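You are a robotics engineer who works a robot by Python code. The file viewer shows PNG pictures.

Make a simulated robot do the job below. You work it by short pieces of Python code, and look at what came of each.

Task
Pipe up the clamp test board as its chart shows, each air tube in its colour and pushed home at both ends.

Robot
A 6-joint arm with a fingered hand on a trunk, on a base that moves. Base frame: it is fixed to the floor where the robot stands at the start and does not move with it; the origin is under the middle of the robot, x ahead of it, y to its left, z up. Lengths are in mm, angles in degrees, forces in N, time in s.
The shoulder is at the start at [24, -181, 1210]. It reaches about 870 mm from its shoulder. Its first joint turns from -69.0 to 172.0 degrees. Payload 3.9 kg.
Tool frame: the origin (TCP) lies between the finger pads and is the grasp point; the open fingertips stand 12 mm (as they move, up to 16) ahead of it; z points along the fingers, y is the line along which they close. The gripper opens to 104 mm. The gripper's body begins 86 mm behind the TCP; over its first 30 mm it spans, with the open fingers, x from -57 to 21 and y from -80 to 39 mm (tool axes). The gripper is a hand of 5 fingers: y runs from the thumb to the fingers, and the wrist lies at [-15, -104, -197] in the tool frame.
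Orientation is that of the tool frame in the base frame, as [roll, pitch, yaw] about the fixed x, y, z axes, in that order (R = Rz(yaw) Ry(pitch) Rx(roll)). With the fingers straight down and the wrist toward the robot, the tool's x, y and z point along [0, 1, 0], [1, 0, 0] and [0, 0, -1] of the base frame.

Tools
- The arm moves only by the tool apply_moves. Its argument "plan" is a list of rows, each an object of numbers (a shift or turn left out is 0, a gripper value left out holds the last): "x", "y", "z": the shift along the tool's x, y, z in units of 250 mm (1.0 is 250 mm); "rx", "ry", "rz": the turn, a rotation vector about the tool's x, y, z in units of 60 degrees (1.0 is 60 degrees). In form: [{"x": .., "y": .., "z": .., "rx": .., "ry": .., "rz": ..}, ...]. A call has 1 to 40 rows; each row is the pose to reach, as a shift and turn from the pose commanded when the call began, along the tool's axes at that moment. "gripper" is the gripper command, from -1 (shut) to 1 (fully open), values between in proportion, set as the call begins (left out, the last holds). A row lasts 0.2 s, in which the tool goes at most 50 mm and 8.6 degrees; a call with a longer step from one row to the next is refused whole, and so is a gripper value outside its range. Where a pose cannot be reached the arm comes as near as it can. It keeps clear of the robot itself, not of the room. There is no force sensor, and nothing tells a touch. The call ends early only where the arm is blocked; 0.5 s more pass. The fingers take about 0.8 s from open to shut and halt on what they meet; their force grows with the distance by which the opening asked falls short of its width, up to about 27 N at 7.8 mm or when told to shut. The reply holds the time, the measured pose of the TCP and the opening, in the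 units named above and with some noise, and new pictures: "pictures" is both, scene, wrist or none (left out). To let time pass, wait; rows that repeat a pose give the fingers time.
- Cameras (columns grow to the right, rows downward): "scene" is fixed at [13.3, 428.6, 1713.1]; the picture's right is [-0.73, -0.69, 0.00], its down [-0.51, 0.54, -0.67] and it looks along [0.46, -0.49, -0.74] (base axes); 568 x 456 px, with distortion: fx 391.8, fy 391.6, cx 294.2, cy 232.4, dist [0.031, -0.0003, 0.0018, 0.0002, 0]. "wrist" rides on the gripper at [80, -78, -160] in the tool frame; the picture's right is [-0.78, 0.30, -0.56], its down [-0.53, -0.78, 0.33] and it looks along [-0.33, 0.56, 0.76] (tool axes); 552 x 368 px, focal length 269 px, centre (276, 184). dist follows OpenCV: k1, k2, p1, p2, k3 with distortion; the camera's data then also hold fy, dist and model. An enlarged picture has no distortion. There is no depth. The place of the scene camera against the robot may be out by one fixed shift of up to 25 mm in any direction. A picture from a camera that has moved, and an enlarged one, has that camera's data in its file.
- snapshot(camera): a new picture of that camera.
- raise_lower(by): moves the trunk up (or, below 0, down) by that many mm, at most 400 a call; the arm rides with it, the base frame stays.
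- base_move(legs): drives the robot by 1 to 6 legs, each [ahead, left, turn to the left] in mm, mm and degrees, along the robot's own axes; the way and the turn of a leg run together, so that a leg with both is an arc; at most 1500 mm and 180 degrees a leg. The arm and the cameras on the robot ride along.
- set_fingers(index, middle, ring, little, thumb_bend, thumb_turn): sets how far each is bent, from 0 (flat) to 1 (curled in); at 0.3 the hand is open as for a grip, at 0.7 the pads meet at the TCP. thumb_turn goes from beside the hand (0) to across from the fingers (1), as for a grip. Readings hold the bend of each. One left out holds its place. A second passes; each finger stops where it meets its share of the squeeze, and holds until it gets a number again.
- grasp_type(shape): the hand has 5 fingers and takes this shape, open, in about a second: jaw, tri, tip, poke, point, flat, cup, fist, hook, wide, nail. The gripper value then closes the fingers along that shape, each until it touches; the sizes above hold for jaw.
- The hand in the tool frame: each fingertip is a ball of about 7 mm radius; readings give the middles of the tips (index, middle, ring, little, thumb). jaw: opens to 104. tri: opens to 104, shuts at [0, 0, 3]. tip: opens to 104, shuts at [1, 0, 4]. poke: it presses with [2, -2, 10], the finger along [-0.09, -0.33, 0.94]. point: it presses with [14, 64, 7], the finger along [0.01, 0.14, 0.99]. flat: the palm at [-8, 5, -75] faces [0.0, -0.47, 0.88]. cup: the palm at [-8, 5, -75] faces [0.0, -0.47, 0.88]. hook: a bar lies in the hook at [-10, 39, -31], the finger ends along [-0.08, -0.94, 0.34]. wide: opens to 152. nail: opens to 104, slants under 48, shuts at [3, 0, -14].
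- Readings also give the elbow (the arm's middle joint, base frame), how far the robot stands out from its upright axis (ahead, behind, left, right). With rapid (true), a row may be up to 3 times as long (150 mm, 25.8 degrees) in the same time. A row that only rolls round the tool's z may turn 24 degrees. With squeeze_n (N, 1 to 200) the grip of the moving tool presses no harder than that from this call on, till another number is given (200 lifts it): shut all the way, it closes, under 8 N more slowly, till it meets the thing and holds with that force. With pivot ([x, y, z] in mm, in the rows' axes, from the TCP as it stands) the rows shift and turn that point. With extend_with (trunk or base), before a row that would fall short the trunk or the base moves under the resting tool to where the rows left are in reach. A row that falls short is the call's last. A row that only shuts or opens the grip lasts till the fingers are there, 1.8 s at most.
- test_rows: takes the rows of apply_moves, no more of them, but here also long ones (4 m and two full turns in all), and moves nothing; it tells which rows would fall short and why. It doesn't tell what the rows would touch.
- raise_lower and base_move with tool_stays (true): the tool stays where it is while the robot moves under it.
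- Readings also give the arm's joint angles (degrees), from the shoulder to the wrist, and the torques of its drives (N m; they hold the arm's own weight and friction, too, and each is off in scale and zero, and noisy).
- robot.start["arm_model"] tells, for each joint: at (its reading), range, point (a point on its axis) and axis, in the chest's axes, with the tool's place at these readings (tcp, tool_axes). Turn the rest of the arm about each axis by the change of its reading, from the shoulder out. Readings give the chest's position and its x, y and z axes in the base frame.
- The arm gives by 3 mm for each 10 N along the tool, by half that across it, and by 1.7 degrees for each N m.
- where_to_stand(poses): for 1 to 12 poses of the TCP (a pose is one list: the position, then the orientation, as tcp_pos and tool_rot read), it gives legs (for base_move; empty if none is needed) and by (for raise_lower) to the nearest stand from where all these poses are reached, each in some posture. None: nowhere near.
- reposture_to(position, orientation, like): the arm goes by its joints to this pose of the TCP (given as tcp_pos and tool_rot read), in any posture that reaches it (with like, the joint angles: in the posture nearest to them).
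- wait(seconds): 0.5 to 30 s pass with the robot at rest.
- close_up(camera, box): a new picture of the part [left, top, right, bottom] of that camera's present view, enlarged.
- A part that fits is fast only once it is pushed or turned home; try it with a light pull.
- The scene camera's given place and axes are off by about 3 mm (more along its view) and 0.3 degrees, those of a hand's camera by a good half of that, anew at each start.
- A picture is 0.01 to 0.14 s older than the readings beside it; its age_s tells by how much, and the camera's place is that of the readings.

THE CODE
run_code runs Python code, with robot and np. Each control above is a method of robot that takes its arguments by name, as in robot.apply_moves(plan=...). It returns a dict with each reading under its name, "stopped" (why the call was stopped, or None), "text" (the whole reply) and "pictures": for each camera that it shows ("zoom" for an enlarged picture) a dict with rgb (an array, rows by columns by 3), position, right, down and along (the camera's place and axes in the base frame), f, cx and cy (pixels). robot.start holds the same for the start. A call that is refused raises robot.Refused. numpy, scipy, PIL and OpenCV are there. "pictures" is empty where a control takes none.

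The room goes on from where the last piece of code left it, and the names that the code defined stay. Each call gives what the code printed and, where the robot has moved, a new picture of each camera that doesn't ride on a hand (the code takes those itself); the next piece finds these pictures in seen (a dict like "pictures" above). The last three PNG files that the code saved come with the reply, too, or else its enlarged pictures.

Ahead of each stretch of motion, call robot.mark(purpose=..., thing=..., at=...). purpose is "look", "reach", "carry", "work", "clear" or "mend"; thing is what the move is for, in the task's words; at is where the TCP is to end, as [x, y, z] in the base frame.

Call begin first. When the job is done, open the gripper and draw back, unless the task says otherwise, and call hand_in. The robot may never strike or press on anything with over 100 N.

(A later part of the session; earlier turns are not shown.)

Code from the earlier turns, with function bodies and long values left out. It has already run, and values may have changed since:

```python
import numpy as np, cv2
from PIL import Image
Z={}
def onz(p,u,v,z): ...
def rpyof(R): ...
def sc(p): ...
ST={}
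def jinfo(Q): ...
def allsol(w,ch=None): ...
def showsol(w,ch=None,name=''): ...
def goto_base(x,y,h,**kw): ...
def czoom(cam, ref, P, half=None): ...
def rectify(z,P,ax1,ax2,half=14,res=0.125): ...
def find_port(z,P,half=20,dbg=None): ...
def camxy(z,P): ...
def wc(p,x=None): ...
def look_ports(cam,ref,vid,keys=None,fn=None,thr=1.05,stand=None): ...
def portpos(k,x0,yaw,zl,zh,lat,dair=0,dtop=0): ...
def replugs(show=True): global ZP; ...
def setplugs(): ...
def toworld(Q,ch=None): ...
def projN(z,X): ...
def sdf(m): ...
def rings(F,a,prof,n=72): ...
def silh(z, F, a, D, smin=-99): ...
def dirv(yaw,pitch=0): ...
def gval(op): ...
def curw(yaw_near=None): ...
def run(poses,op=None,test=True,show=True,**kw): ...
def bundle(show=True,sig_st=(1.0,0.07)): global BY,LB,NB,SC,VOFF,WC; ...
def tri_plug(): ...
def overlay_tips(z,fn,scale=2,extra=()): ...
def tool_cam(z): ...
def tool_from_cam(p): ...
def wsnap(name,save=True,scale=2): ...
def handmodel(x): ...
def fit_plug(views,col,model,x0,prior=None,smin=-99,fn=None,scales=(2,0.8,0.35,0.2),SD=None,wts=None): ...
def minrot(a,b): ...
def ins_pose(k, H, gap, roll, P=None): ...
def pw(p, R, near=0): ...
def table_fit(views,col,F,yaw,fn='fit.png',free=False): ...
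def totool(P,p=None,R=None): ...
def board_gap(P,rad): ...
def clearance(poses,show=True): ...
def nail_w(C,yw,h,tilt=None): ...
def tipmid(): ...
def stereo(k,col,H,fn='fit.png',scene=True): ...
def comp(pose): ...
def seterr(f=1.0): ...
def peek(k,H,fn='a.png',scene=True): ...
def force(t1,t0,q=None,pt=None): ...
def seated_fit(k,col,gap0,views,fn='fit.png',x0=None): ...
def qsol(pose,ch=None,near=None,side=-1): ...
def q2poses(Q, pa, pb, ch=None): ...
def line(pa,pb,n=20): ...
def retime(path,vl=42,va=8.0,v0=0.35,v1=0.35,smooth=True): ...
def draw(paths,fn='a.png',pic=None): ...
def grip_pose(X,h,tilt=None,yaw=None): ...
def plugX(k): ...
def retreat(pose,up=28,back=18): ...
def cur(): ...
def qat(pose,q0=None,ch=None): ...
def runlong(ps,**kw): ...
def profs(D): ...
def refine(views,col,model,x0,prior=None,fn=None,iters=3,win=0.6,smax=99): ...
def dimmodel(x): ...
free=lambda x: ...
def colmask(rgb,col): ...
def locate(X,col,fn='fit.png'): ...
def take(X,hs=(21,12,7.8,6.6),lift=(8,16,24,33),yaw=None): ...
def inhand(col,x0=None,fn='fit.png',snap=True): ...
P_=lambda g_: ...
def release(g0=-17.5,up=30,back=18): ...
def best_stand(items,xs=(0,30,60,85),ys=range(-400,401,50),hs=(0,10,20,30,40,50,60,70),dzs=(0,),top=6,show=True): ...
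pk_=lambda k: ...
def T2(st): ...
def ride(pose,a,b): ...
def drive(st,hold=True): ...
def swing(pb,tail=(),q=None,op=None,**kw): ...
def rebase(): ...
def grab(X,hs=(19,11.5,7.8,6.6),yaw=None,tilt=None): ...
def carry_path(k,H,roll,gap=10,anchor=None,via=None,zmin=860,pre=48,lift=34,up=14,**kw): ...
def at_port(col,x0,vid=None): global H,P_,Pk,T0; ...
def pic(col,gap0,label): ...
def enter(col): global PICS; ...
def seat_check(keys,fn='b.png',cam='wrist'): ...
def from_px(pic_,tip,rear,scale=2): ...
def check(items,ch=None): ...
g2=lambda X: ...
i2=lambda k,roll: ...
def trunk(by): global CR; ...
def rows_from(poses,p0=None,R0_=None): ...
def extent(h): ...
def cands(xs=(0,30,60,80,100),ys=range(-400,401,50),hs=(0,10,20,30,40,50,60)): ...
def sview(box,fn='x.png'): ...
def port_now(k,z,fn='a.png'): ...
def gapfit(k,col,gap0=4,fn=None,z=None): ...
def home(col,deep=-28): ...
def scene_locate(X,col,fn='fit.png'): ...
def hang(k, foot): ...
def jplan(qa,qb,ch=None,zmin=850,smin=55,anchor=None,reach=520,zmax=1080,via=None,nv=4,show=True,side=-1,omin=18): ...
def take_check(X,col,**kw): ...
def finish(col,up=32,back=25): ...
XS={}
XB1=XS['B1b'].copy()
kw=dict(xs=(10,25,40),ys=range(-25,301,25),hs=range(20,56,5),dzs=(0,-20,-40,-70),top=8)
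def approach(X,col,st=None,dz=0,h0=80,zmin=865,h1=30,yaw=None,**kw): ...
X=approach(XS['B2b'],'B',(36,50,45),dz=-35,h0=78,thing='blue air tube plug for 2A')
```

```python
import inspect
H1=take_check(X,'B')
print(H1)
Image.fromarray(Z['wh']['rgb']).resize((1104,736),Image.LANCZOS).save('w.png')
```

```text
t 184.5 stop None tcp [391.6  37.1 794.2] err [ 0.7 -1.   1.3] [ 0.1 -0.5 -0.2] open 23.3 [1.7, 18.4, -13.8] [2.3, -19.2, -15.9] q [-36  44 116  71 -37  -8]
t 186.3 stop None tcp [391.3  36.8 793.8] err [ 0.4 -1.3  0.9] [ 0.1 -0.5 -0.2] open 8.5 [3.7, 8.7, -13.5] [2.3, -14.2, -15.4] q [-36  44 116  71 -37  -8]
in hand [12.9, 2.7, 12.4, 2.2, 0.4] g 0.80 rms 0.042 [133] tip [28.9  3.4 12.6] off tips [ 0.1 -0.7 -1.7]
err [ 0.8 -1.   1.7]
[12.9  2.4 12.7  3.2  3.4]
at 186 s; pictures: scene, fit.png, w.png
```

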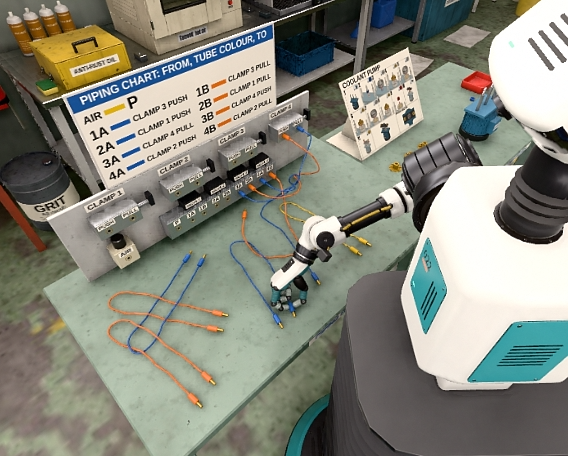

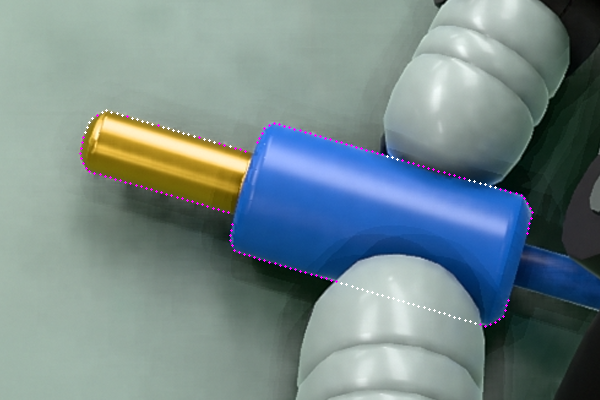

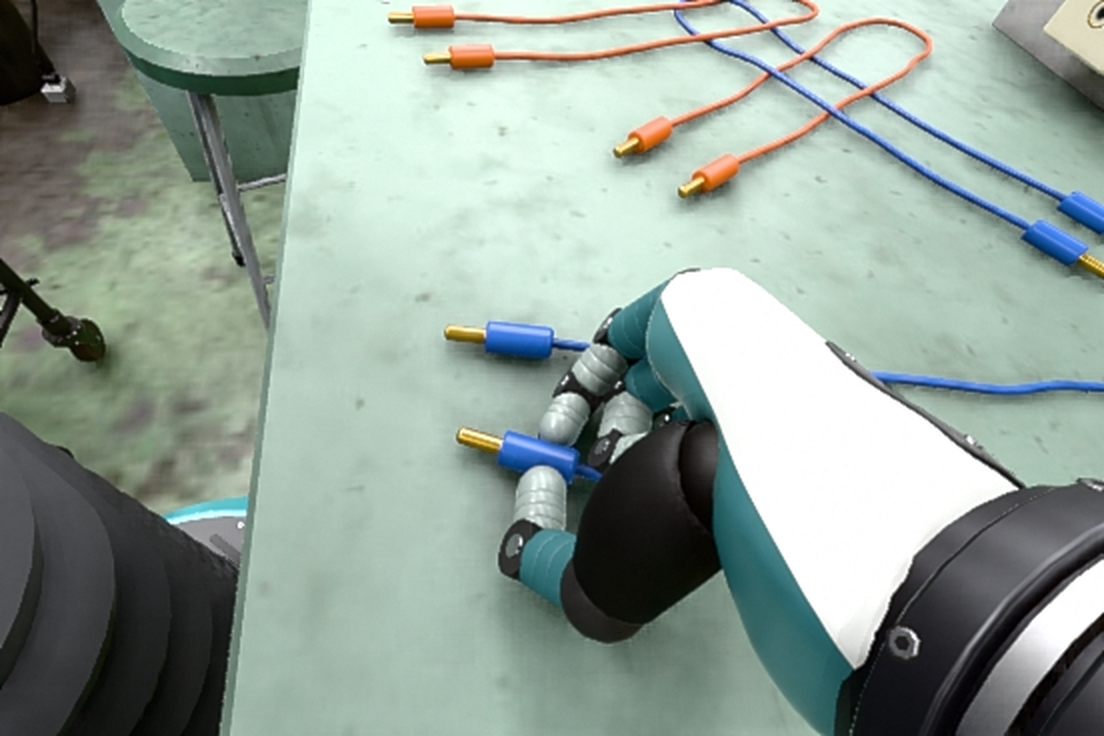

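```python
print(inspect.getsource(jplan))
K='2A';ROLL=15
ps=carry_path(K,H1,ROLL)
for p,R in ps[::2]: print(np.round(p),np.round(rpyof(R)))
z=sview([150,100,380,340])
```

```text
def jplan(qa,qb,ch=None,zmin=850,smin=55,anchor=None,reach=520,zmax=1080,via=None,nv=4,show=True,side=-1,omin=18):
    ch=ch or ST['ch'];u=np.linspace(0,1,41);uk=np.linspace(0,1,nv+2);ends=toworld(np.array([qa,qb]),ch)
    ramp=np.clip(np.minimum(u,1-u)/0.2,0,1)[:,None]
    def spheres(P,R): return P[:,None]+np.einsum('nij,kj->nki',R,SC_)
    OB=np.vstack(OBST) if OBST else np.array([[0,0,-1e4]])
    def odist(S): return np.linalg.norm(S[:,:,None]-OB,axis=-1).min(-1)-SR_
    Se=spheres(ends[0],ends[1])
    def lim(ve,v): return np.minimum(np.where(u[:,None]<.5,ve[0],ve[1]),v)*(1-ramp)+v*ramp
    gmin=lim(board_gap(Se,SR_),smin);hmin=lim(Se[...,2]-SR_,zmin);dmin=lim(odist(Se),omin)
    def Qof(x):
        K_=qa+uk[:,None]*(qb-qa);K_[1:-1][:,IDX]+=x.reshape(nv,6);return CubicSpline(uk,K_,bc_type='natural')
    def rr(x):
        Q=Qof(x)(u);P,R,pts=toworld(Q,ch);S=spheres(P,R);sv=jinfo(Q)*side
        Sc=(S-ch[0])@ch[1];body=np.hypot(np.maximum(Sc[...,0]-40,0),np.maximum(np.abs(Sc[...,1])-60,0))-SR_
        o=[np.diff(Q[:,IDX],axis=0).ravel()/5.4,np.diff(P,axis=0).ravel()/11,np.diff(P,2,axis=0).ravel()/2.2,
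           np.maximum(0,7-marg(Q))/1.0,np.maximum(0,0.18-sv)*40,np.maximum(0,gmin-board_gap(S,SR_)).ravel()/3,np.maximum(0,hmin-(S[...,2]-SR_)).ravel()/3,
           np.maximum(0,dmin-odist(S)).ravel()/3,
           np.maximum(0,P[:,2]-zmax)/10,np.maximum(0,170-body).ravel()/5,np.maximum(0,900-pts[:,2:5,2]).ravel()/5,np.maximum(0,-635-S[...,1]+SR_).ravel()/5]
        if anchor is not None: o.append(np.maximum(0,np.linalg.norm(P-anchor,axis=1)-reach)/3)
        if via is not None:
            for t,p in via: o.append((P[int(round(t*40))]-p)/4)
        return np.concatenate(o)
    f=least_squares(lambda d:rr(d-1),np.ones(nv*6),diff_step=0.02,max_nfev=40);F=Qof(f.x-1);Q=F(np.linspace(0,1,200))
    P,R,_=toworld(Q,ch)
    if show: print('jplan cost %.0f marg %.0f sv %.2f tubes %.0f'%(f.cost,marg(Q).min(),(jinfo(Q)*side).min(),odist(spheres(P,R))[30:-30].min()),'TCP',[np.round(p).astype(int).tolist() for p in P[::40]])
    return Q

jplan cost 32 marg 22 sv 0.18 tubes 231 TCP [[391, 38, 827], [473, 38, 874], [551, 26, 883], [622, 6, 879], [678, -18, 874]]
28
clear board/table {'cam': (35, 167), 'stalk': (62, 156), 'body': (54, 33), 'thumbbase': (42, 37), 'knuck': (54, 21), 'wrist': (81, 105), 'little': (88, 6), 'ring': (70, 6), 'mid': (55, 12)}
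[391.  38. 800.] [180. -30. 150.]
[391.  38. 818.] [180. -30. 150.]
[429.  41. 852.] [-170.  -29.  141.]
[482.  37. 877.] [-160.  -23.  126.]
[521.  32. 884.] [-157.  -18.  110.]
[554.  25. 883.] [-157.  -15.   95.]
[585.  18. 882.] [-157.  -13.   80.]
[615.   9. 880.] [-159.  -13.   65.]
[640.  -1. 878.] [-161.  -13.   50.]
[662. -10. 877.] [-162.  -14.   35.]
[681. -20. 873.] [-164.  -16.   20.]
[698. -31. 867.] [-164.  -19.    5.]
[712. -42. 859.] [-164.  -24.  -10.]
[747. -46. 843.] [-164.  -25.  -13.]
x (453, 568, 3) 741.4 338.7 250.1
at 186 s; pictures: x.png
```

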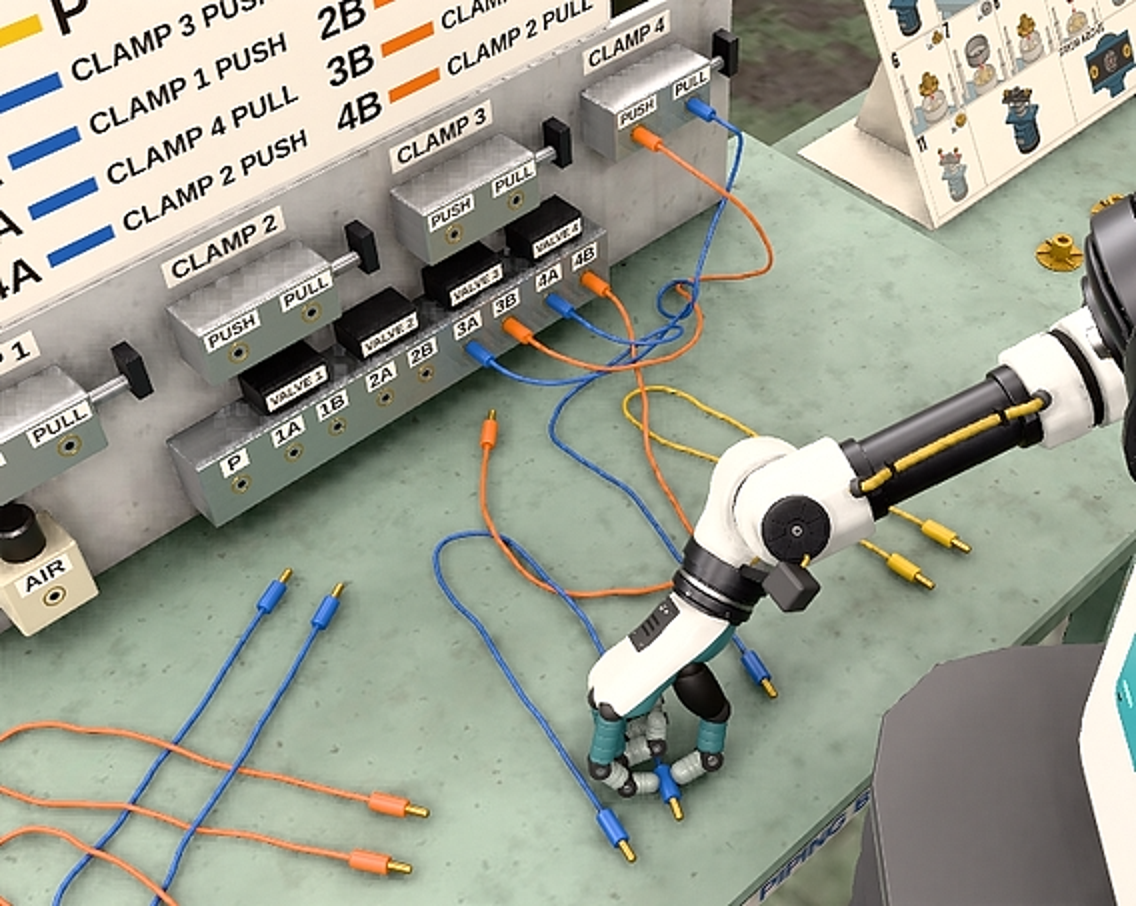

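```python
robot.mark(purpose='carry',thing='blue air tube plug to port 2A',at=ps[-1][0].tolist())
runlong(ps);at_port('B',H1)
```

```text
t 193.1 stop None tcp [752.6 -46.9 847. ] err [-0.3 -0.7  3.9] [ 0.1 -0.3  0.1] open 5.1 [2.8, 9.0, -13.2] [3.1, -12.8, -15.5] q [ 20  28  66  -6 -87 143]
in hand [13.7, 2.4, 10.3, 3.8, 4.1] g 0.80 rms 0.054 [165] tip [29.7  3.5 11.4] off tips [ 0.9 -0.6 -4.9]
port 2A score 0.96 across 0.31
err [ 0.4 -1.3  2.1]
at 193 s; pictures: scene, fit.png, w.png, a.png
```

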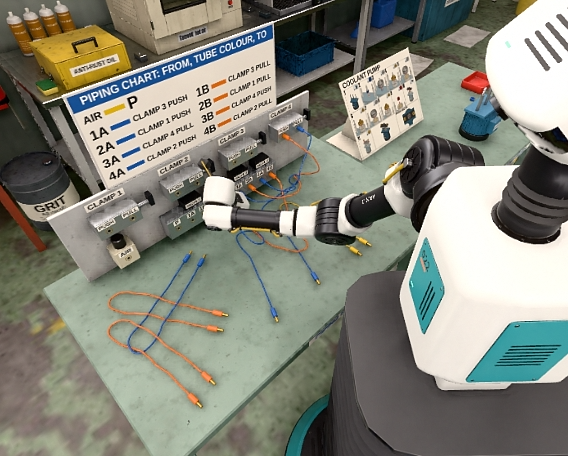

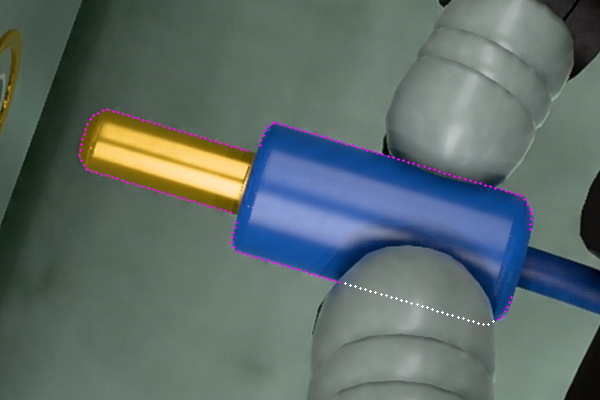

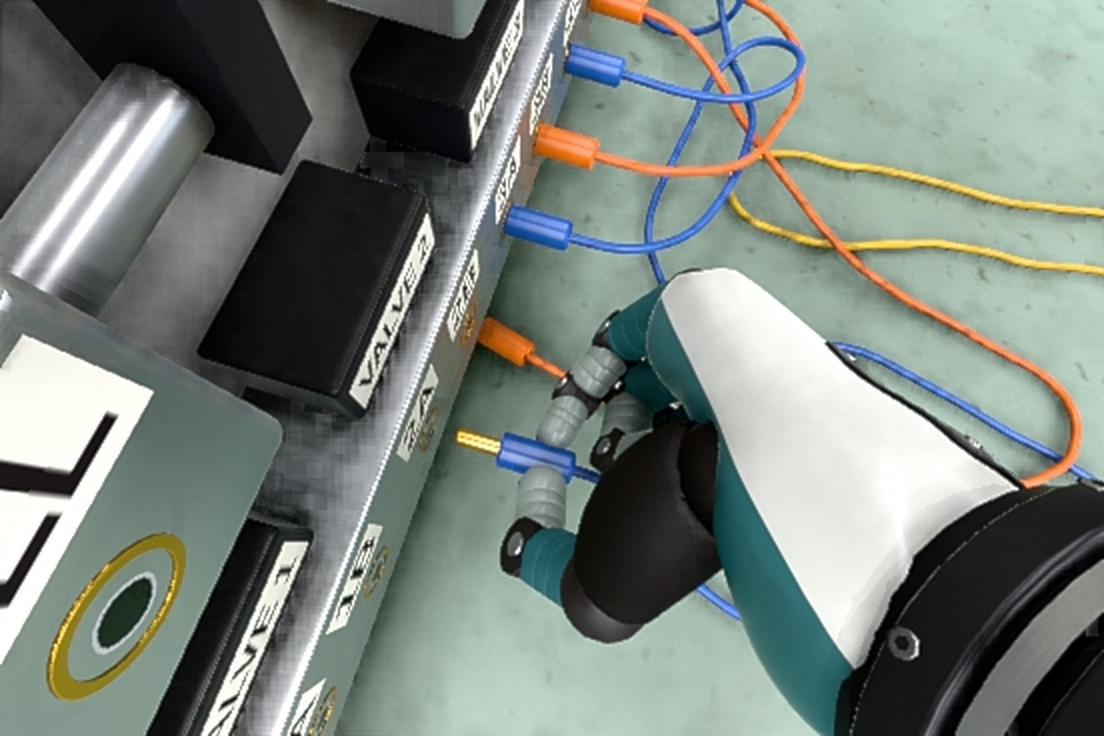

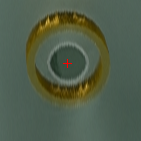

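```python
for i in range(4):
    inhand('B',H1)
print(tipmid())
```

```text
in hand [13.7, 2.4, 10.2, 3.8, 4.0] g 0.81 rms 0.053 [164] tip [29.7  3.5 11.4] off tips [ 0.9 -0.6 -4.9]
in hand [13.7, 2.4, 10.2, 3.8, 4.1] g 0.80 rms 0.054 [164] tip [29.7  3.5 11.4] off tips [ 0.9 -0.6 -4.9]
in hand [13.7, 2.4, 10.2, 3.8, 4.1] g 0.81 rms 0.054 [164] tip [29.7  3.5 11.4] off tips [ 1.  -0.6 -4.9]
in hand [13.7, 2.4, 10.3, 3.8, 4.1] g 0.80 rms 0.054 [164] tip [29.7  3.5 11.4] off tips [ 0.9 -0.6 -4.9]
[-4.6  1.9 13.9]
at 193 s; pictures: fit.png
```

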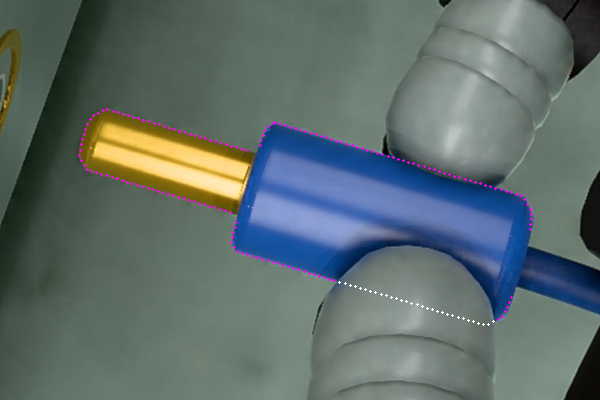

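```python
print(finish('B'))
```

```text
clear board/table {'cam': (25, 229), 'stalk': (34, 222), 'body': (22, 86), 'thumbbase': (10, 96), 'knuck': (22, 61), 'wrist': (49, 181), 'little': (57, 53), 'ring': (39, 48), 'mid': (24, 49)}
t 194.5 stop None tcp [768.  -48.6 846.7] err [-0.5 -1.6  1. ] [-0.1 -0.1 -0.2] open 5.1 [2.8, 9.0, -13.2] [2.4, -13.1, -15.1] q [ 24  28  59  -6 -85 142]
2A gap 11.2 yaw 0.7 off 0.2 0.59
    in gap 11.2 hand 10.1 force [ 3.2 -0.  -0.4]
entered True
t 196.9 stop None tcp [783.  -47.9 845.2] err [-7.   0.  -0.5] [ 0.2  0.1 -0.4] open 3.6 [2.8, 9.0, -13.2] [0.0, -11.9, -15.4] q [ 29  27  51  -8 -82 140]
2A gap -0.1 yaw -0.1 off -0.5 0.57
    push gap -0.1 hand -4.1 force [17.5 -2.1  1.5]
t 197.9 stop None tcp [780.9 -47.6 843.8] err [ 3.9 -0.2 -1.9] [-0.1 -0.1 -0. ] open 3.5 [3.4, 7.3, -12.3] [0.4, -11.8, -14.7] q [ 27  27  55  -7 -83 141]
2A gap -1.0 yaw -0.6 off 0.1 0.6
    pull gap -1.0 hand -3.0 force [-4.  -1.   2.5]
rest -18.20064815722987
t 199.4 stop None tcp [758.4 -54.5 879.2] err [ 1.1 -0.7  0.6] [-0.  -0.2 -0.3] open 24.4 [2.3, 19.2, -13.9] [2.7, -20.1, -15.3] q [ 20  30  70  -3 -93 142]
2A gap -0.8 yaw 0.7 off 0.5 0.9
True
at 199 s; pictures: scene, ins.png, b.png, w.png
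```

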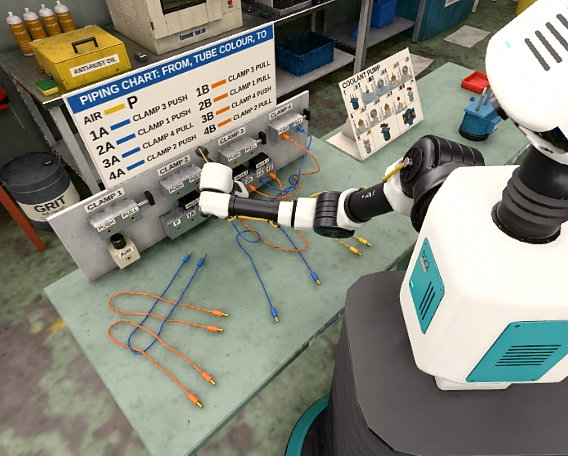

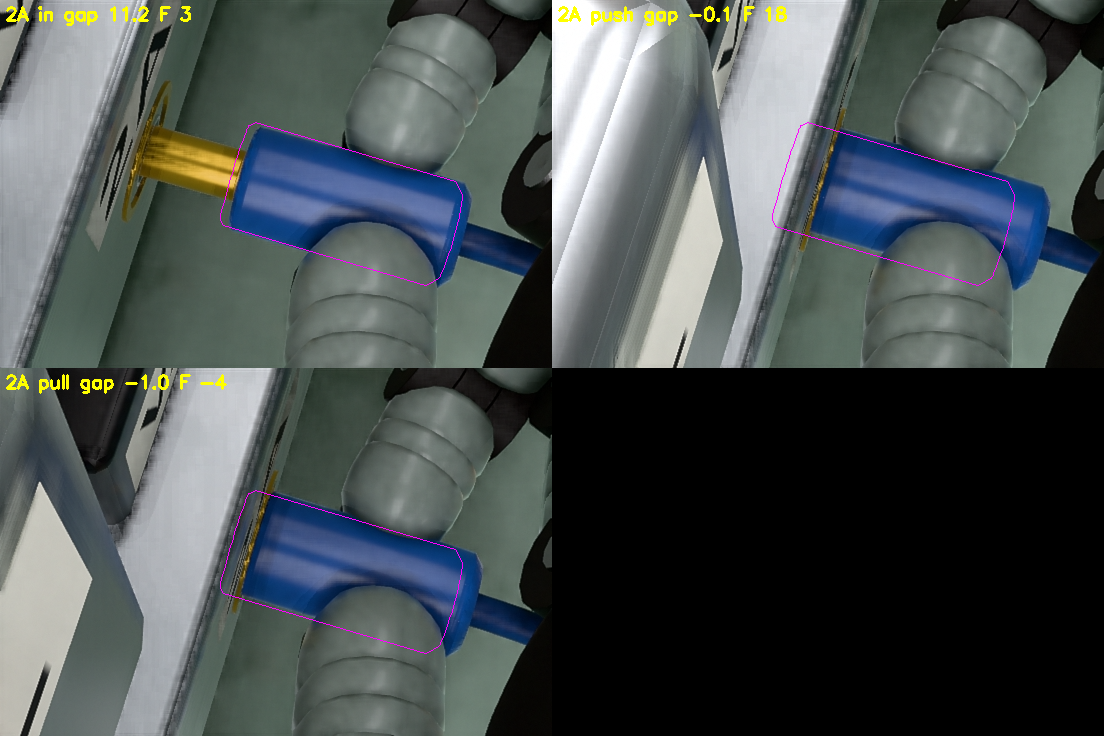

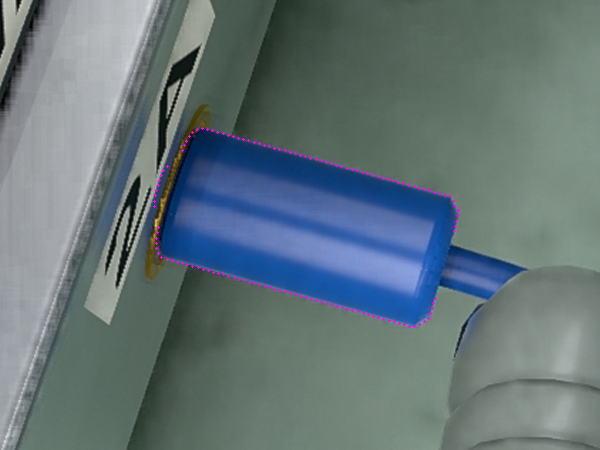

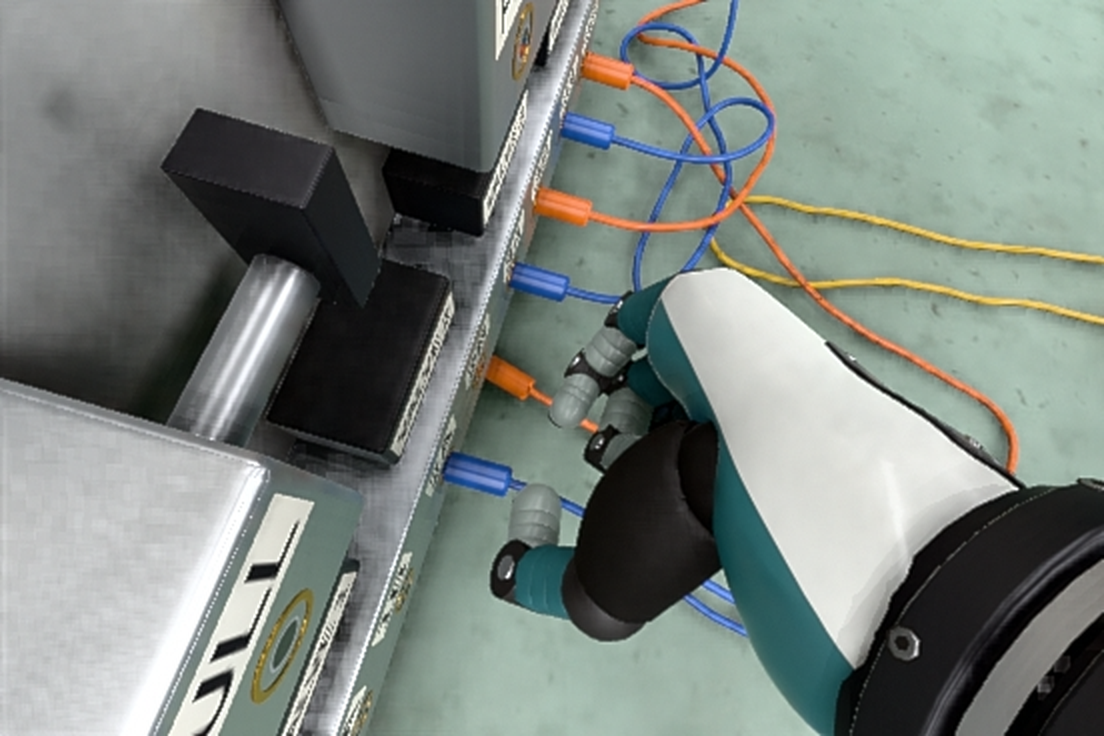

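```python
z=sview([80,220,300,420])
X=scene_locate(XS['O1b'],'O');XS['O1b']=X
check([('g7',grip_pose(X,7)),('g50',grip_pose(X,50)),('g80',grip_pose(X,80))]+[('1B',p) for p in i2('1B',10)])
ps=swing(grip_pose(X,80),[grip_pose(X,30)],zmin=865)
for p,R in ps[::2]: print(np.round(p),np.round(rpyof(R)))
```

```text
x (453, 568, 3) 894.9 519.8 28.4
scene plug [395.8 300.3 184.7] [164]
g7 (array([ 21,   1,  72,  47, -87, -40]), 'marg 24 sv 0.38')
g50 (array([ 20,   1,  81,  47, -93, -34]), 'marg 22 sv 0.44')
g80 (array([ 20,   2,  87,  48, -97, -29]), 'marg 18 sv 0.46')
1B (array([ 40,  21,  34, -21, -76, 144]), 'marg 28 sv 0.18')
1B (array([ 22,  19,  64, -19, -91, 145]), 'marg 24 sv 0.38')
jplan cost 41 marg 11 sv 0.35 tubes 256 TCP [[757, -54, 879], [701, 26, 880], [635, 100, 882], [561, 171, 882], [484, 238, 881]]
29
clear board/table {'cam': (53, 184), 'stalk': (77, 172), 'body': (50, 49), 'thumbbase': (39, 53), 'knuck': (50, 37), 'wrist': (88, 121), 'little': (86, 23), 'ring': (68, 23), 'mid': (52, 28)}
[754. -48. 879.] [-164.  -22.  -11.]
[736. -19. 879.] [-163.  -16.    0.]
[712.  12. 880.] [-160.   -9.   14.]
[688.  40. 880.] [-155.   -3.   27.]
[665.  67. 881.] [-149.   -0.   42.]
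[640.  94. 882.] [-143.   -0.   56.]
[614. 121. 883.] [-139.   -4.   71.]
[586. 147. 883.] [-137.   -9.   86.]
[558. 173. 882.] [-138.  -15.  101.]
[529. 199. 883.] [-141.  -21.  116.]
[501. 224. 882.] [-147.  -27.  132.]
[471. 249. 879.] [-156.  -31.  150.]
[439. 276. 872.] [-168.  -32.  168.]
[408. 302. 859.] [-180.  -30. -175.]
[408. 302. 816.] [-180.  -30. -175.]
at 199 s; pictures: x.png, fit.png
```

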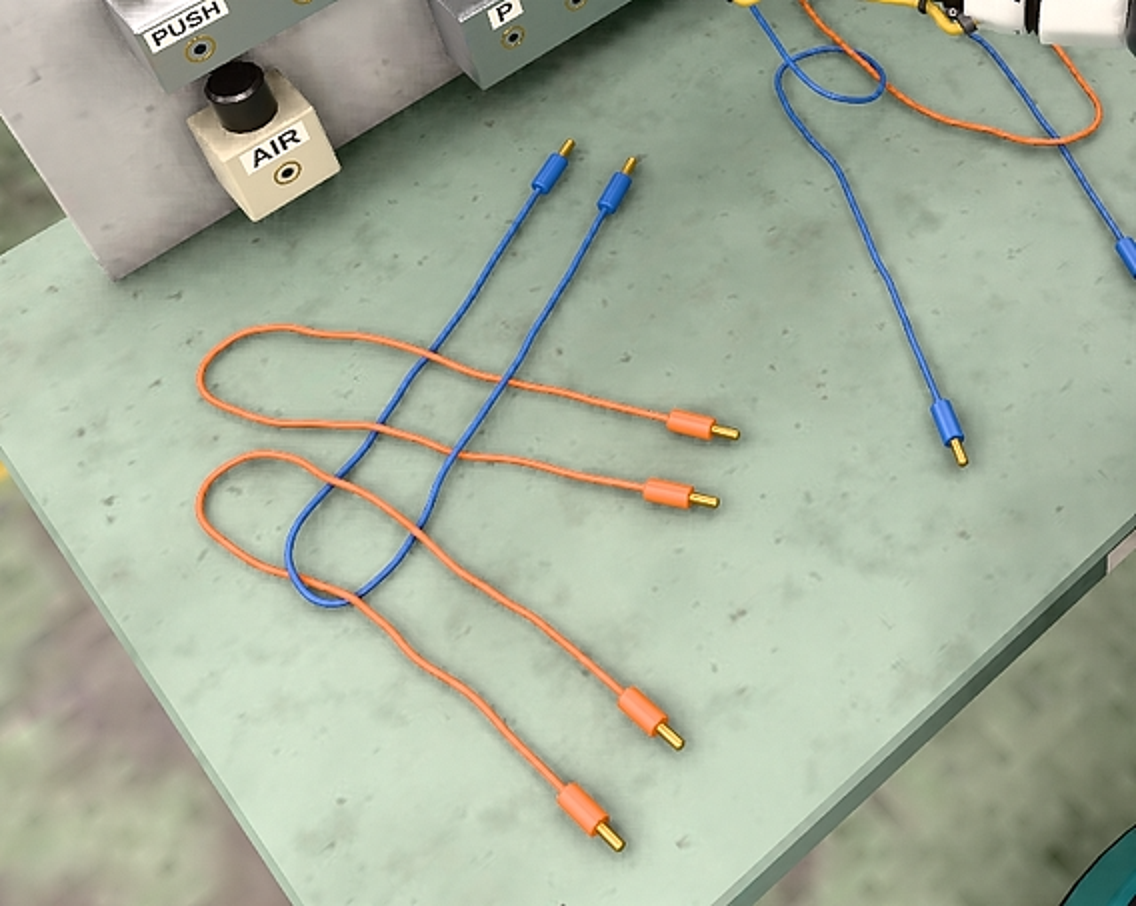

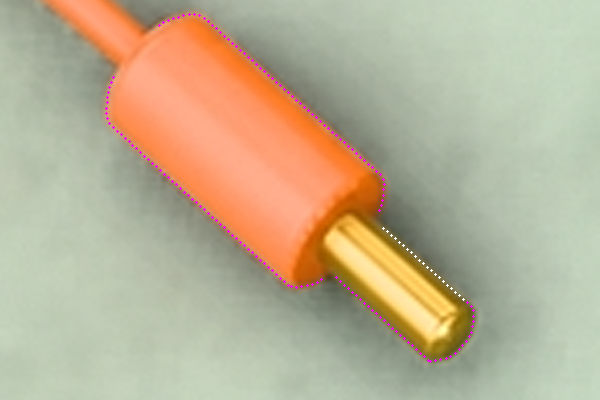

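```python
X=approach(X,'O',thing='orange air tube plug for port 1B')
```

```text
jplan cost 41 marg 11 sv 0.35 tubes 256 TCP [[757, -54, 879], [701, 26, 880], [635, 100, 882], [561, 171, 882], [484, 238, 881]]
29
clear board/table {'cam': (53, 184), 'stalk': (77, 172), 'body': (50, 49), 'thumbbase': (39, 53), 'knuck': (50, 37), 'wrist': (88, 121), 'little': (86, 23), 'ring': (68, 23), 'mid': (52, 28)}
t 205.6 stop None tcp [407.6 302.6 816.5] err [-0.1  0.6  0.2] [-0.3 -0.  -0.2] open 23.9 [2.3, 19.2, -13.9] [2.7, -20.1, -15.3] q [ 20   1  78  46 -91 -36]
plug [395.  300.  805.3 184.3  -0.5] g 0.81 rms 0.031 [126] moved [-0.8 -0.3 -1.1 -0.3 -0.5]
err [ 0.3  1.2 -1.7]
at 206 s; pictures: scene, fit.png, w.png
```

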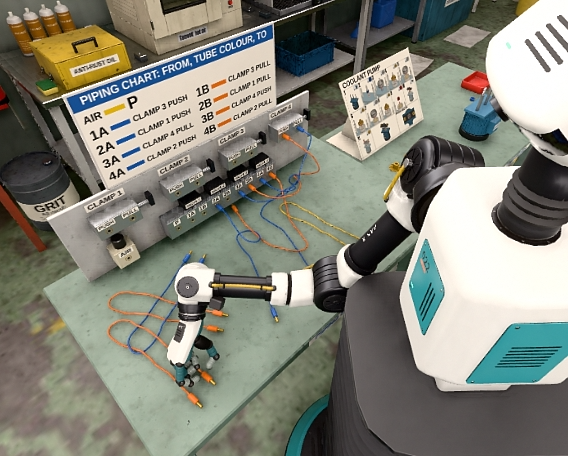

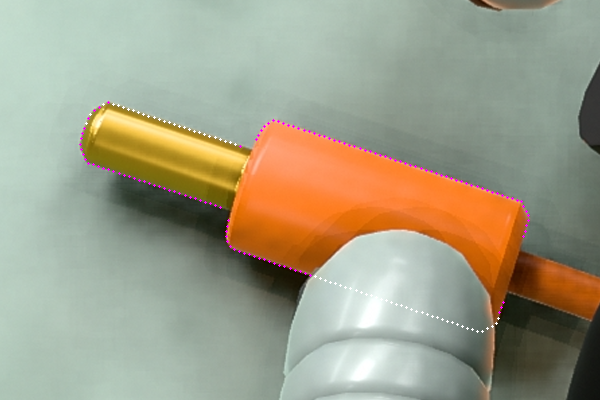

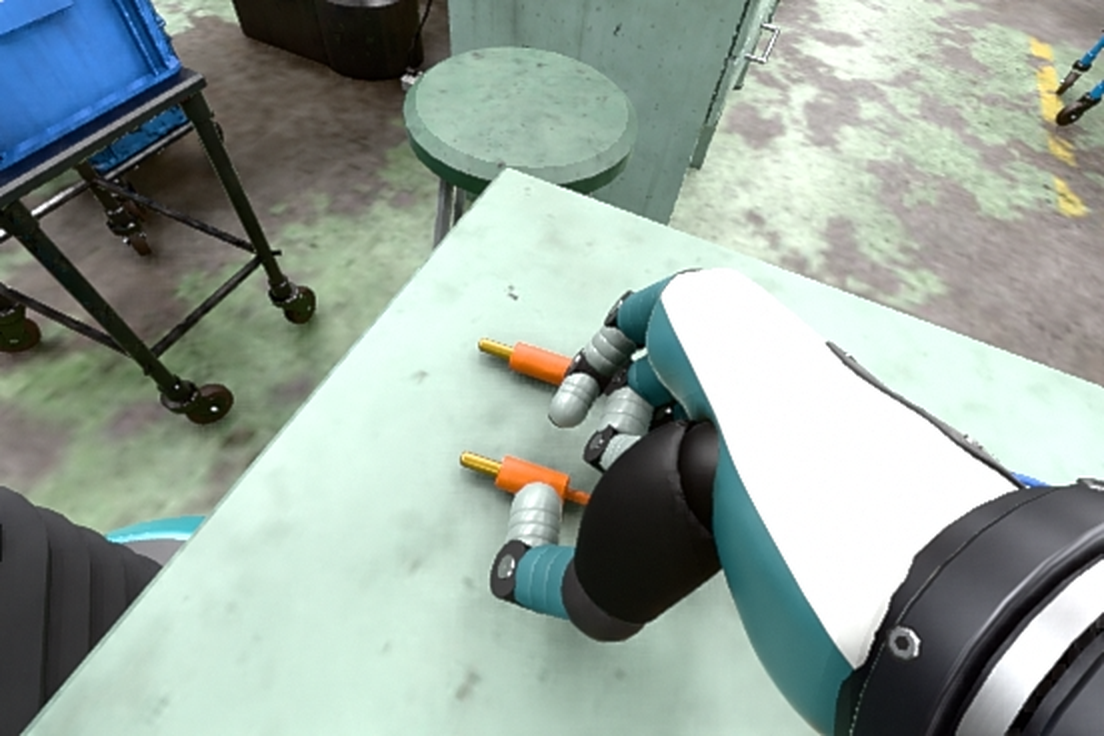

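```python
WSTOOL=Z['wh']
H1=take_check(X,'O');print(H1)
K='1B';ROLL=10
ps=carry_path(K,H1,ROLL)
for p,R in ps[::2]: print(np.round(p),np.round(rpyof(R)))
# where stool and cart stand
w=wc(WSTOOL)
for nm,uv,zz in [('cart wheel',(205,415),0),('cart wheel2',(297,320),0),('cart wheel3',(15,345),0),('stool top c',(520,110),480),('stool top c',(520,110),600),('table corner',(507,170),800),('base edge',(150,525),200)]:
    print(nm,zz,np.round(onz(w,uv[0]/2,uv[1]/2,zz)))
```

```text
t 207.2 stop None tcp [406.6 300.8 794.7] err [-0.3 -0.9  1.8] [0.3 0.1 0. ] open 24.0 [2.3, 19.2, -13.9] [2.1, -19.1, -14.9] q [ 20   1  73  47 -88 -39]
t 208.5 stop None tcp [406.2 300.5 793.6] err [-0.7 -1.2  0.7] [0.2 0.3 0.1] open 9.7 [3.8, 10.1, -14.3] [3.0, -12.6, -16.0] q [ 20   1  73  47 -87 -39]
in hand [12.5, 2.2, 13.5, 2.0, -0.4] g 0.80 rms 0.038 [127] tip [28.5  2.7 13.4] off tips [-0.4  0.3 -1.2]
err [-1.8 -0.3  1. ]
[12.5  1.9 13.8  3.   2.6]
jplan cost 38 marg 8 sv 0.40 tubes 308 TCP [[407, 302, 827], [477, 247, 875], [545, 189, 886], [609, 128, 882], [668, 65, 874]]
33
clear board/table {'cam': (33, 167), 'stalk': (62, 156), 'body': (55, 33), 'thumbbase': (43, 37), 'knuck': (54, 21), 'wrist': (81, 105), 'little': (87, 6), 'ring': (70, 6), 'mid': (55, 12)}
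[407. 302. 800.] [-180.  -30. -176.]
[407. 302. 818.] [-180.  -30. -176.]
[429. 285. 844.] [-171.  -31.  173.]
[461. 261. 866.] [-159.  -30.  156.]
[488. 239. 879.] [-150.  -26.  139.]
[513. 218. 885.] [-143.  -20.  123.]
[536. 197. 886.] [-140.  -14.  108.]
[559. 176. 886.] [-139.   -8.   94.]
[582. 155. 884.] [-141.   -2.   79.]
[604. 134. 883.] [-144.    1.   65.]
[625. 112. 881.] [-150.    3.   50.]
[645.  90. 879.] [-156.    2.   35.]
[665.  68. 875.] [-162.   -2.   21.]
[686.  45. 868.] [-166.   -9.    9.]
[705.  20. 861.] [-169.  -19.   -3.]
[731.   2. 848.] [-169.  -26.  -10.]
[755.   1. 842.] [-169.  -26.  -10.]
cart wheel 0 [-314.  482.   -0.]
cart wheel2 0 [-301.  754.    0.]
cart wheel3 0 [-759.  457.    0.]
stool top c 480 [ 101. 1028.  480.]
stool top c 600 [177. 841. 600.]
table corner 800 [320. 471. 800.]
base edge 200 [-114.  263.  200.]
at 209 s; pictures: scene, fit.png
```

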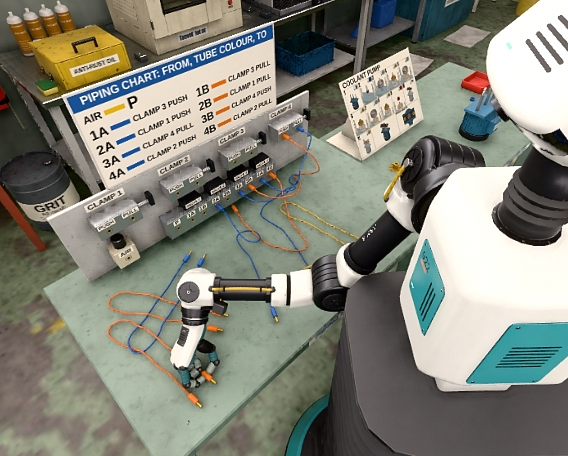

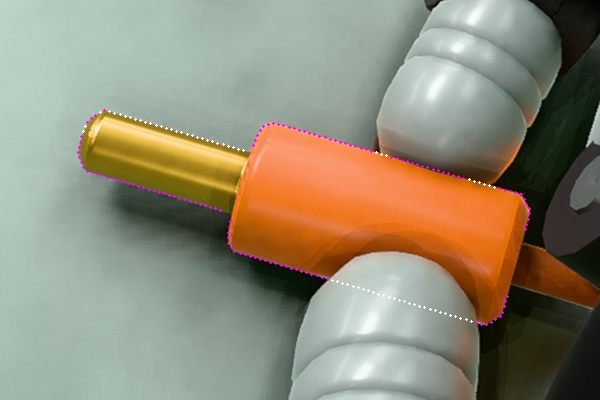

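```python
robot.mark(purpose='carry',thing='orange air tube plug to port 1B',at=ps[-1][0].tolist())
runlong(ps);at_port('O',H1)
```

```text
t 216.4 stop None tcp [755.4   1.5 841.9] err [-0.   0.1  0.1] [0.2 0.  0.4] open 6.7 [3.1, 9.2, -13.0] [3.6, -13.0, -14.7] q [ 28  20  54 -19 -86 143]
in hand [13.2, 2.5, 12.0, 3.0, 4.1] g 0.82 rms 0.049 [164] tip [29.2  3.4 13.1] off tips [-0.2 -0.3 -3. ]
port 1B score 1.00 across 0.09
err [ 1.5  1.  -0.1]
at 216 s; pictures: scene, fit.png, w.png, a.png
```

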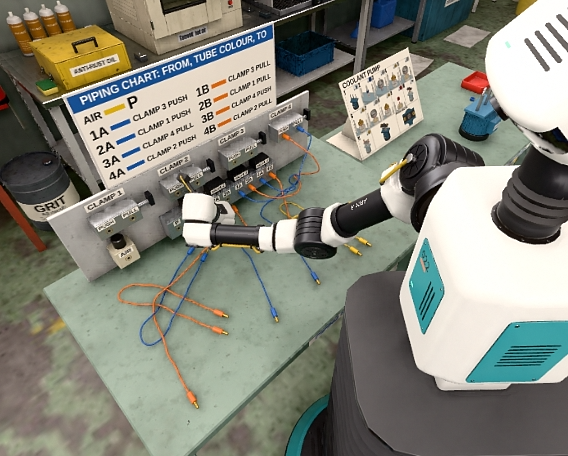

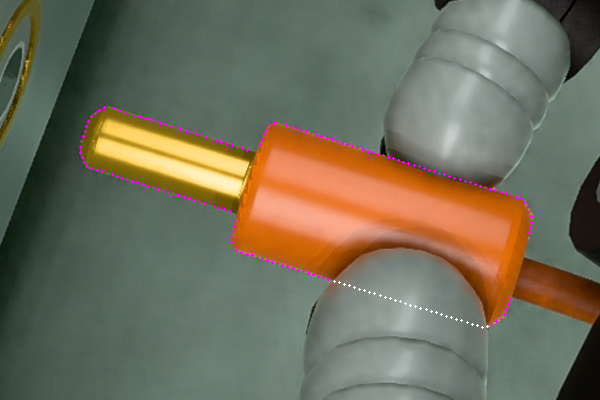

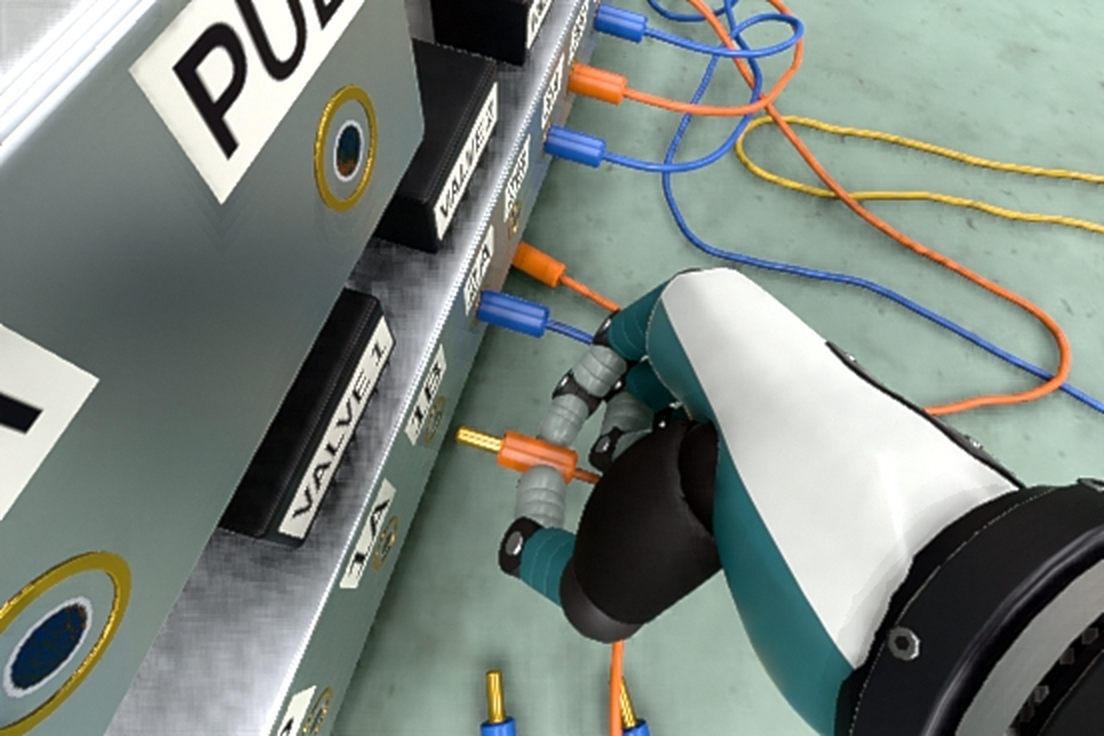

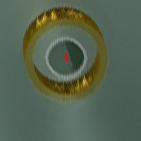

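```python
print(finish('O'))
```

```text
clear board/table {'cam': (19, 223), 'stalk': (31, 216), 'body': (22, 84), 'thumbbase': (10, 91), 'knuck': (22, 63), 'wrist': (48, 173), 'little': (56, 52), 'ring': (38, 48), 'mid': (23, 51)}
t 217.8 stop None tcp [768.9  -1.1 844.4] err [-2.  -0.9  0.5] [ 0.1 -0.1 -0. ] open 6.7 [3.1, 9.2, -13.0] [1.6, -13.3, -15.7] q [ 32  21  48 -18 -84 142]
1B gap 11.0 yaw 1.0 off -0.2 0.63
    in gap 11.0 hand 10.0 force [ 4.1 -0.8 -1.1]
entered True
t 219.9 stop None tcp [786.3  -0.2 843.7] err [-6.1  0.9 -0.2] [-0.1  0.1 -0.2] open 4.6 [4.2, 8.6, -13.4] [-0.2, -11.5, -15.6] q [ 38  21  38 -20 -79 142]
1B gap -0.5 yaw -0.2 off 0.3 0.56
    push gap -0.5 hand -5.8 force [15.2 -1.  -1.9]
t 220.9 stop None tcp [783.1  -0.9 844.5] err [ 2.4 -0.3  0.6] [-0.  -0.2  0.2] open 3.0 [4.2, 8.6, -13.4] [2.1, -11.8, -14.3] q [ 35  21  43 -19 -81 142]
1B gap -0.8 yaw -1.0 off 1.4 0.56
    pull gap -0.8 hand -3.4 force [-9.3 -1.   1. ]
rest -19.527531797571566
t 222.4 stop None tcp [760.1  -4.7 878.2] err [-1.  -0.3  0.9] [-0.  -0.1 -0. ] open 25.9 [2.2, 19.8, -14.2] [2.2, -20.3, -15.1] q [ 29  22  60 -16 -92 140]
1B gap -0.6 yaw -0.4 off 1.4 0.83
True
at 222 s; pictures: scene, ins.png, b.png, w.png
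```

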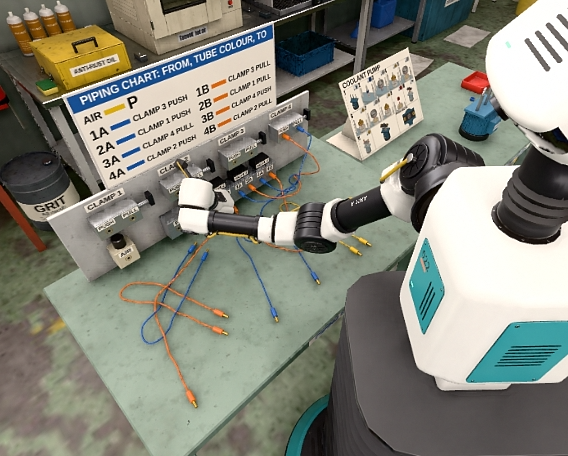

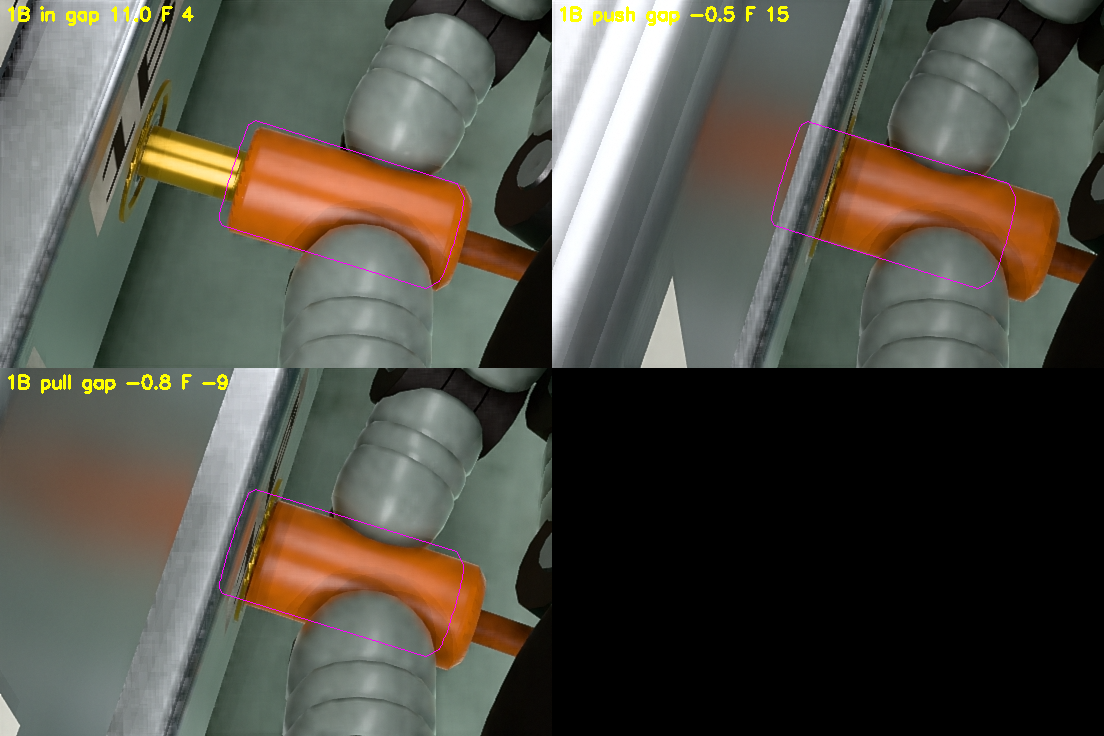

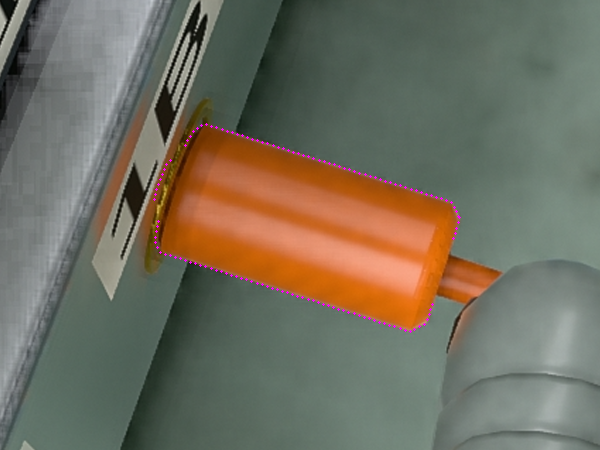

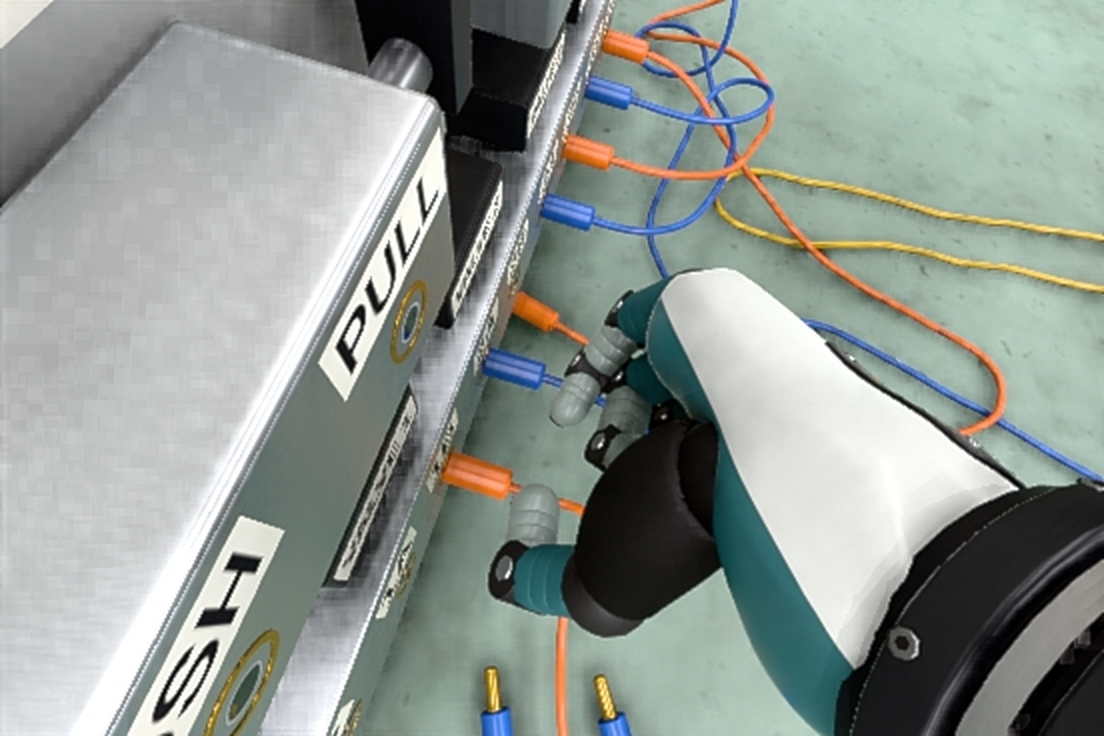

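```python
z=sview([100,210,260,340])
XS['B1a']=scene_locate(XS['B1a'],'B',fn='a.png');XS['B1b']=scene_locate(XS['B1b'],'B',fn='b.png')
```

```text
x (453, 568, 3) 1369.9 680.6 78.2
numpy/_core/_methods.py:222: RuntimeWarning: Degrees of freedom <= 0 for slice
  ret = _var(a, axis=axis, dtype=dtype, out=out, ddof=ddof,
numpy/_core/_methods.py:180: RuntimeWarning: invalid value encountered in divide
  arrmean = um.true_divide(arrmean, div, out=arrmean,
numpy/_core/_methods.py:214: RuntimeWarning: invalid value encountered in scalar divide
  ret = ret.dtype.type(ret / rcount)
code69:29: RuntimeWarning: Mean of empty slice.
  rr(x);refine.sd=np.sqrt(np.diag(np.linalg.pinv(f.jac.T@f.jac)))*rr.r.std();refine.n=[int(e[2].sum()) for e in ED];rms=float(np.sqrt((rr.r**2).mean())/1.5*0.12)
numpy/_core/_methods.py:144: RuntimeWarning: invalid value encountered in scalar divide
  ret = ret.dtype.type(ret / rcount)
scene plug [728.9 108.1 288.4] [0]
scene plug [702.   73.9 300.8] [171]
at 222 s; pictures: x.png, a.png, b.png
```

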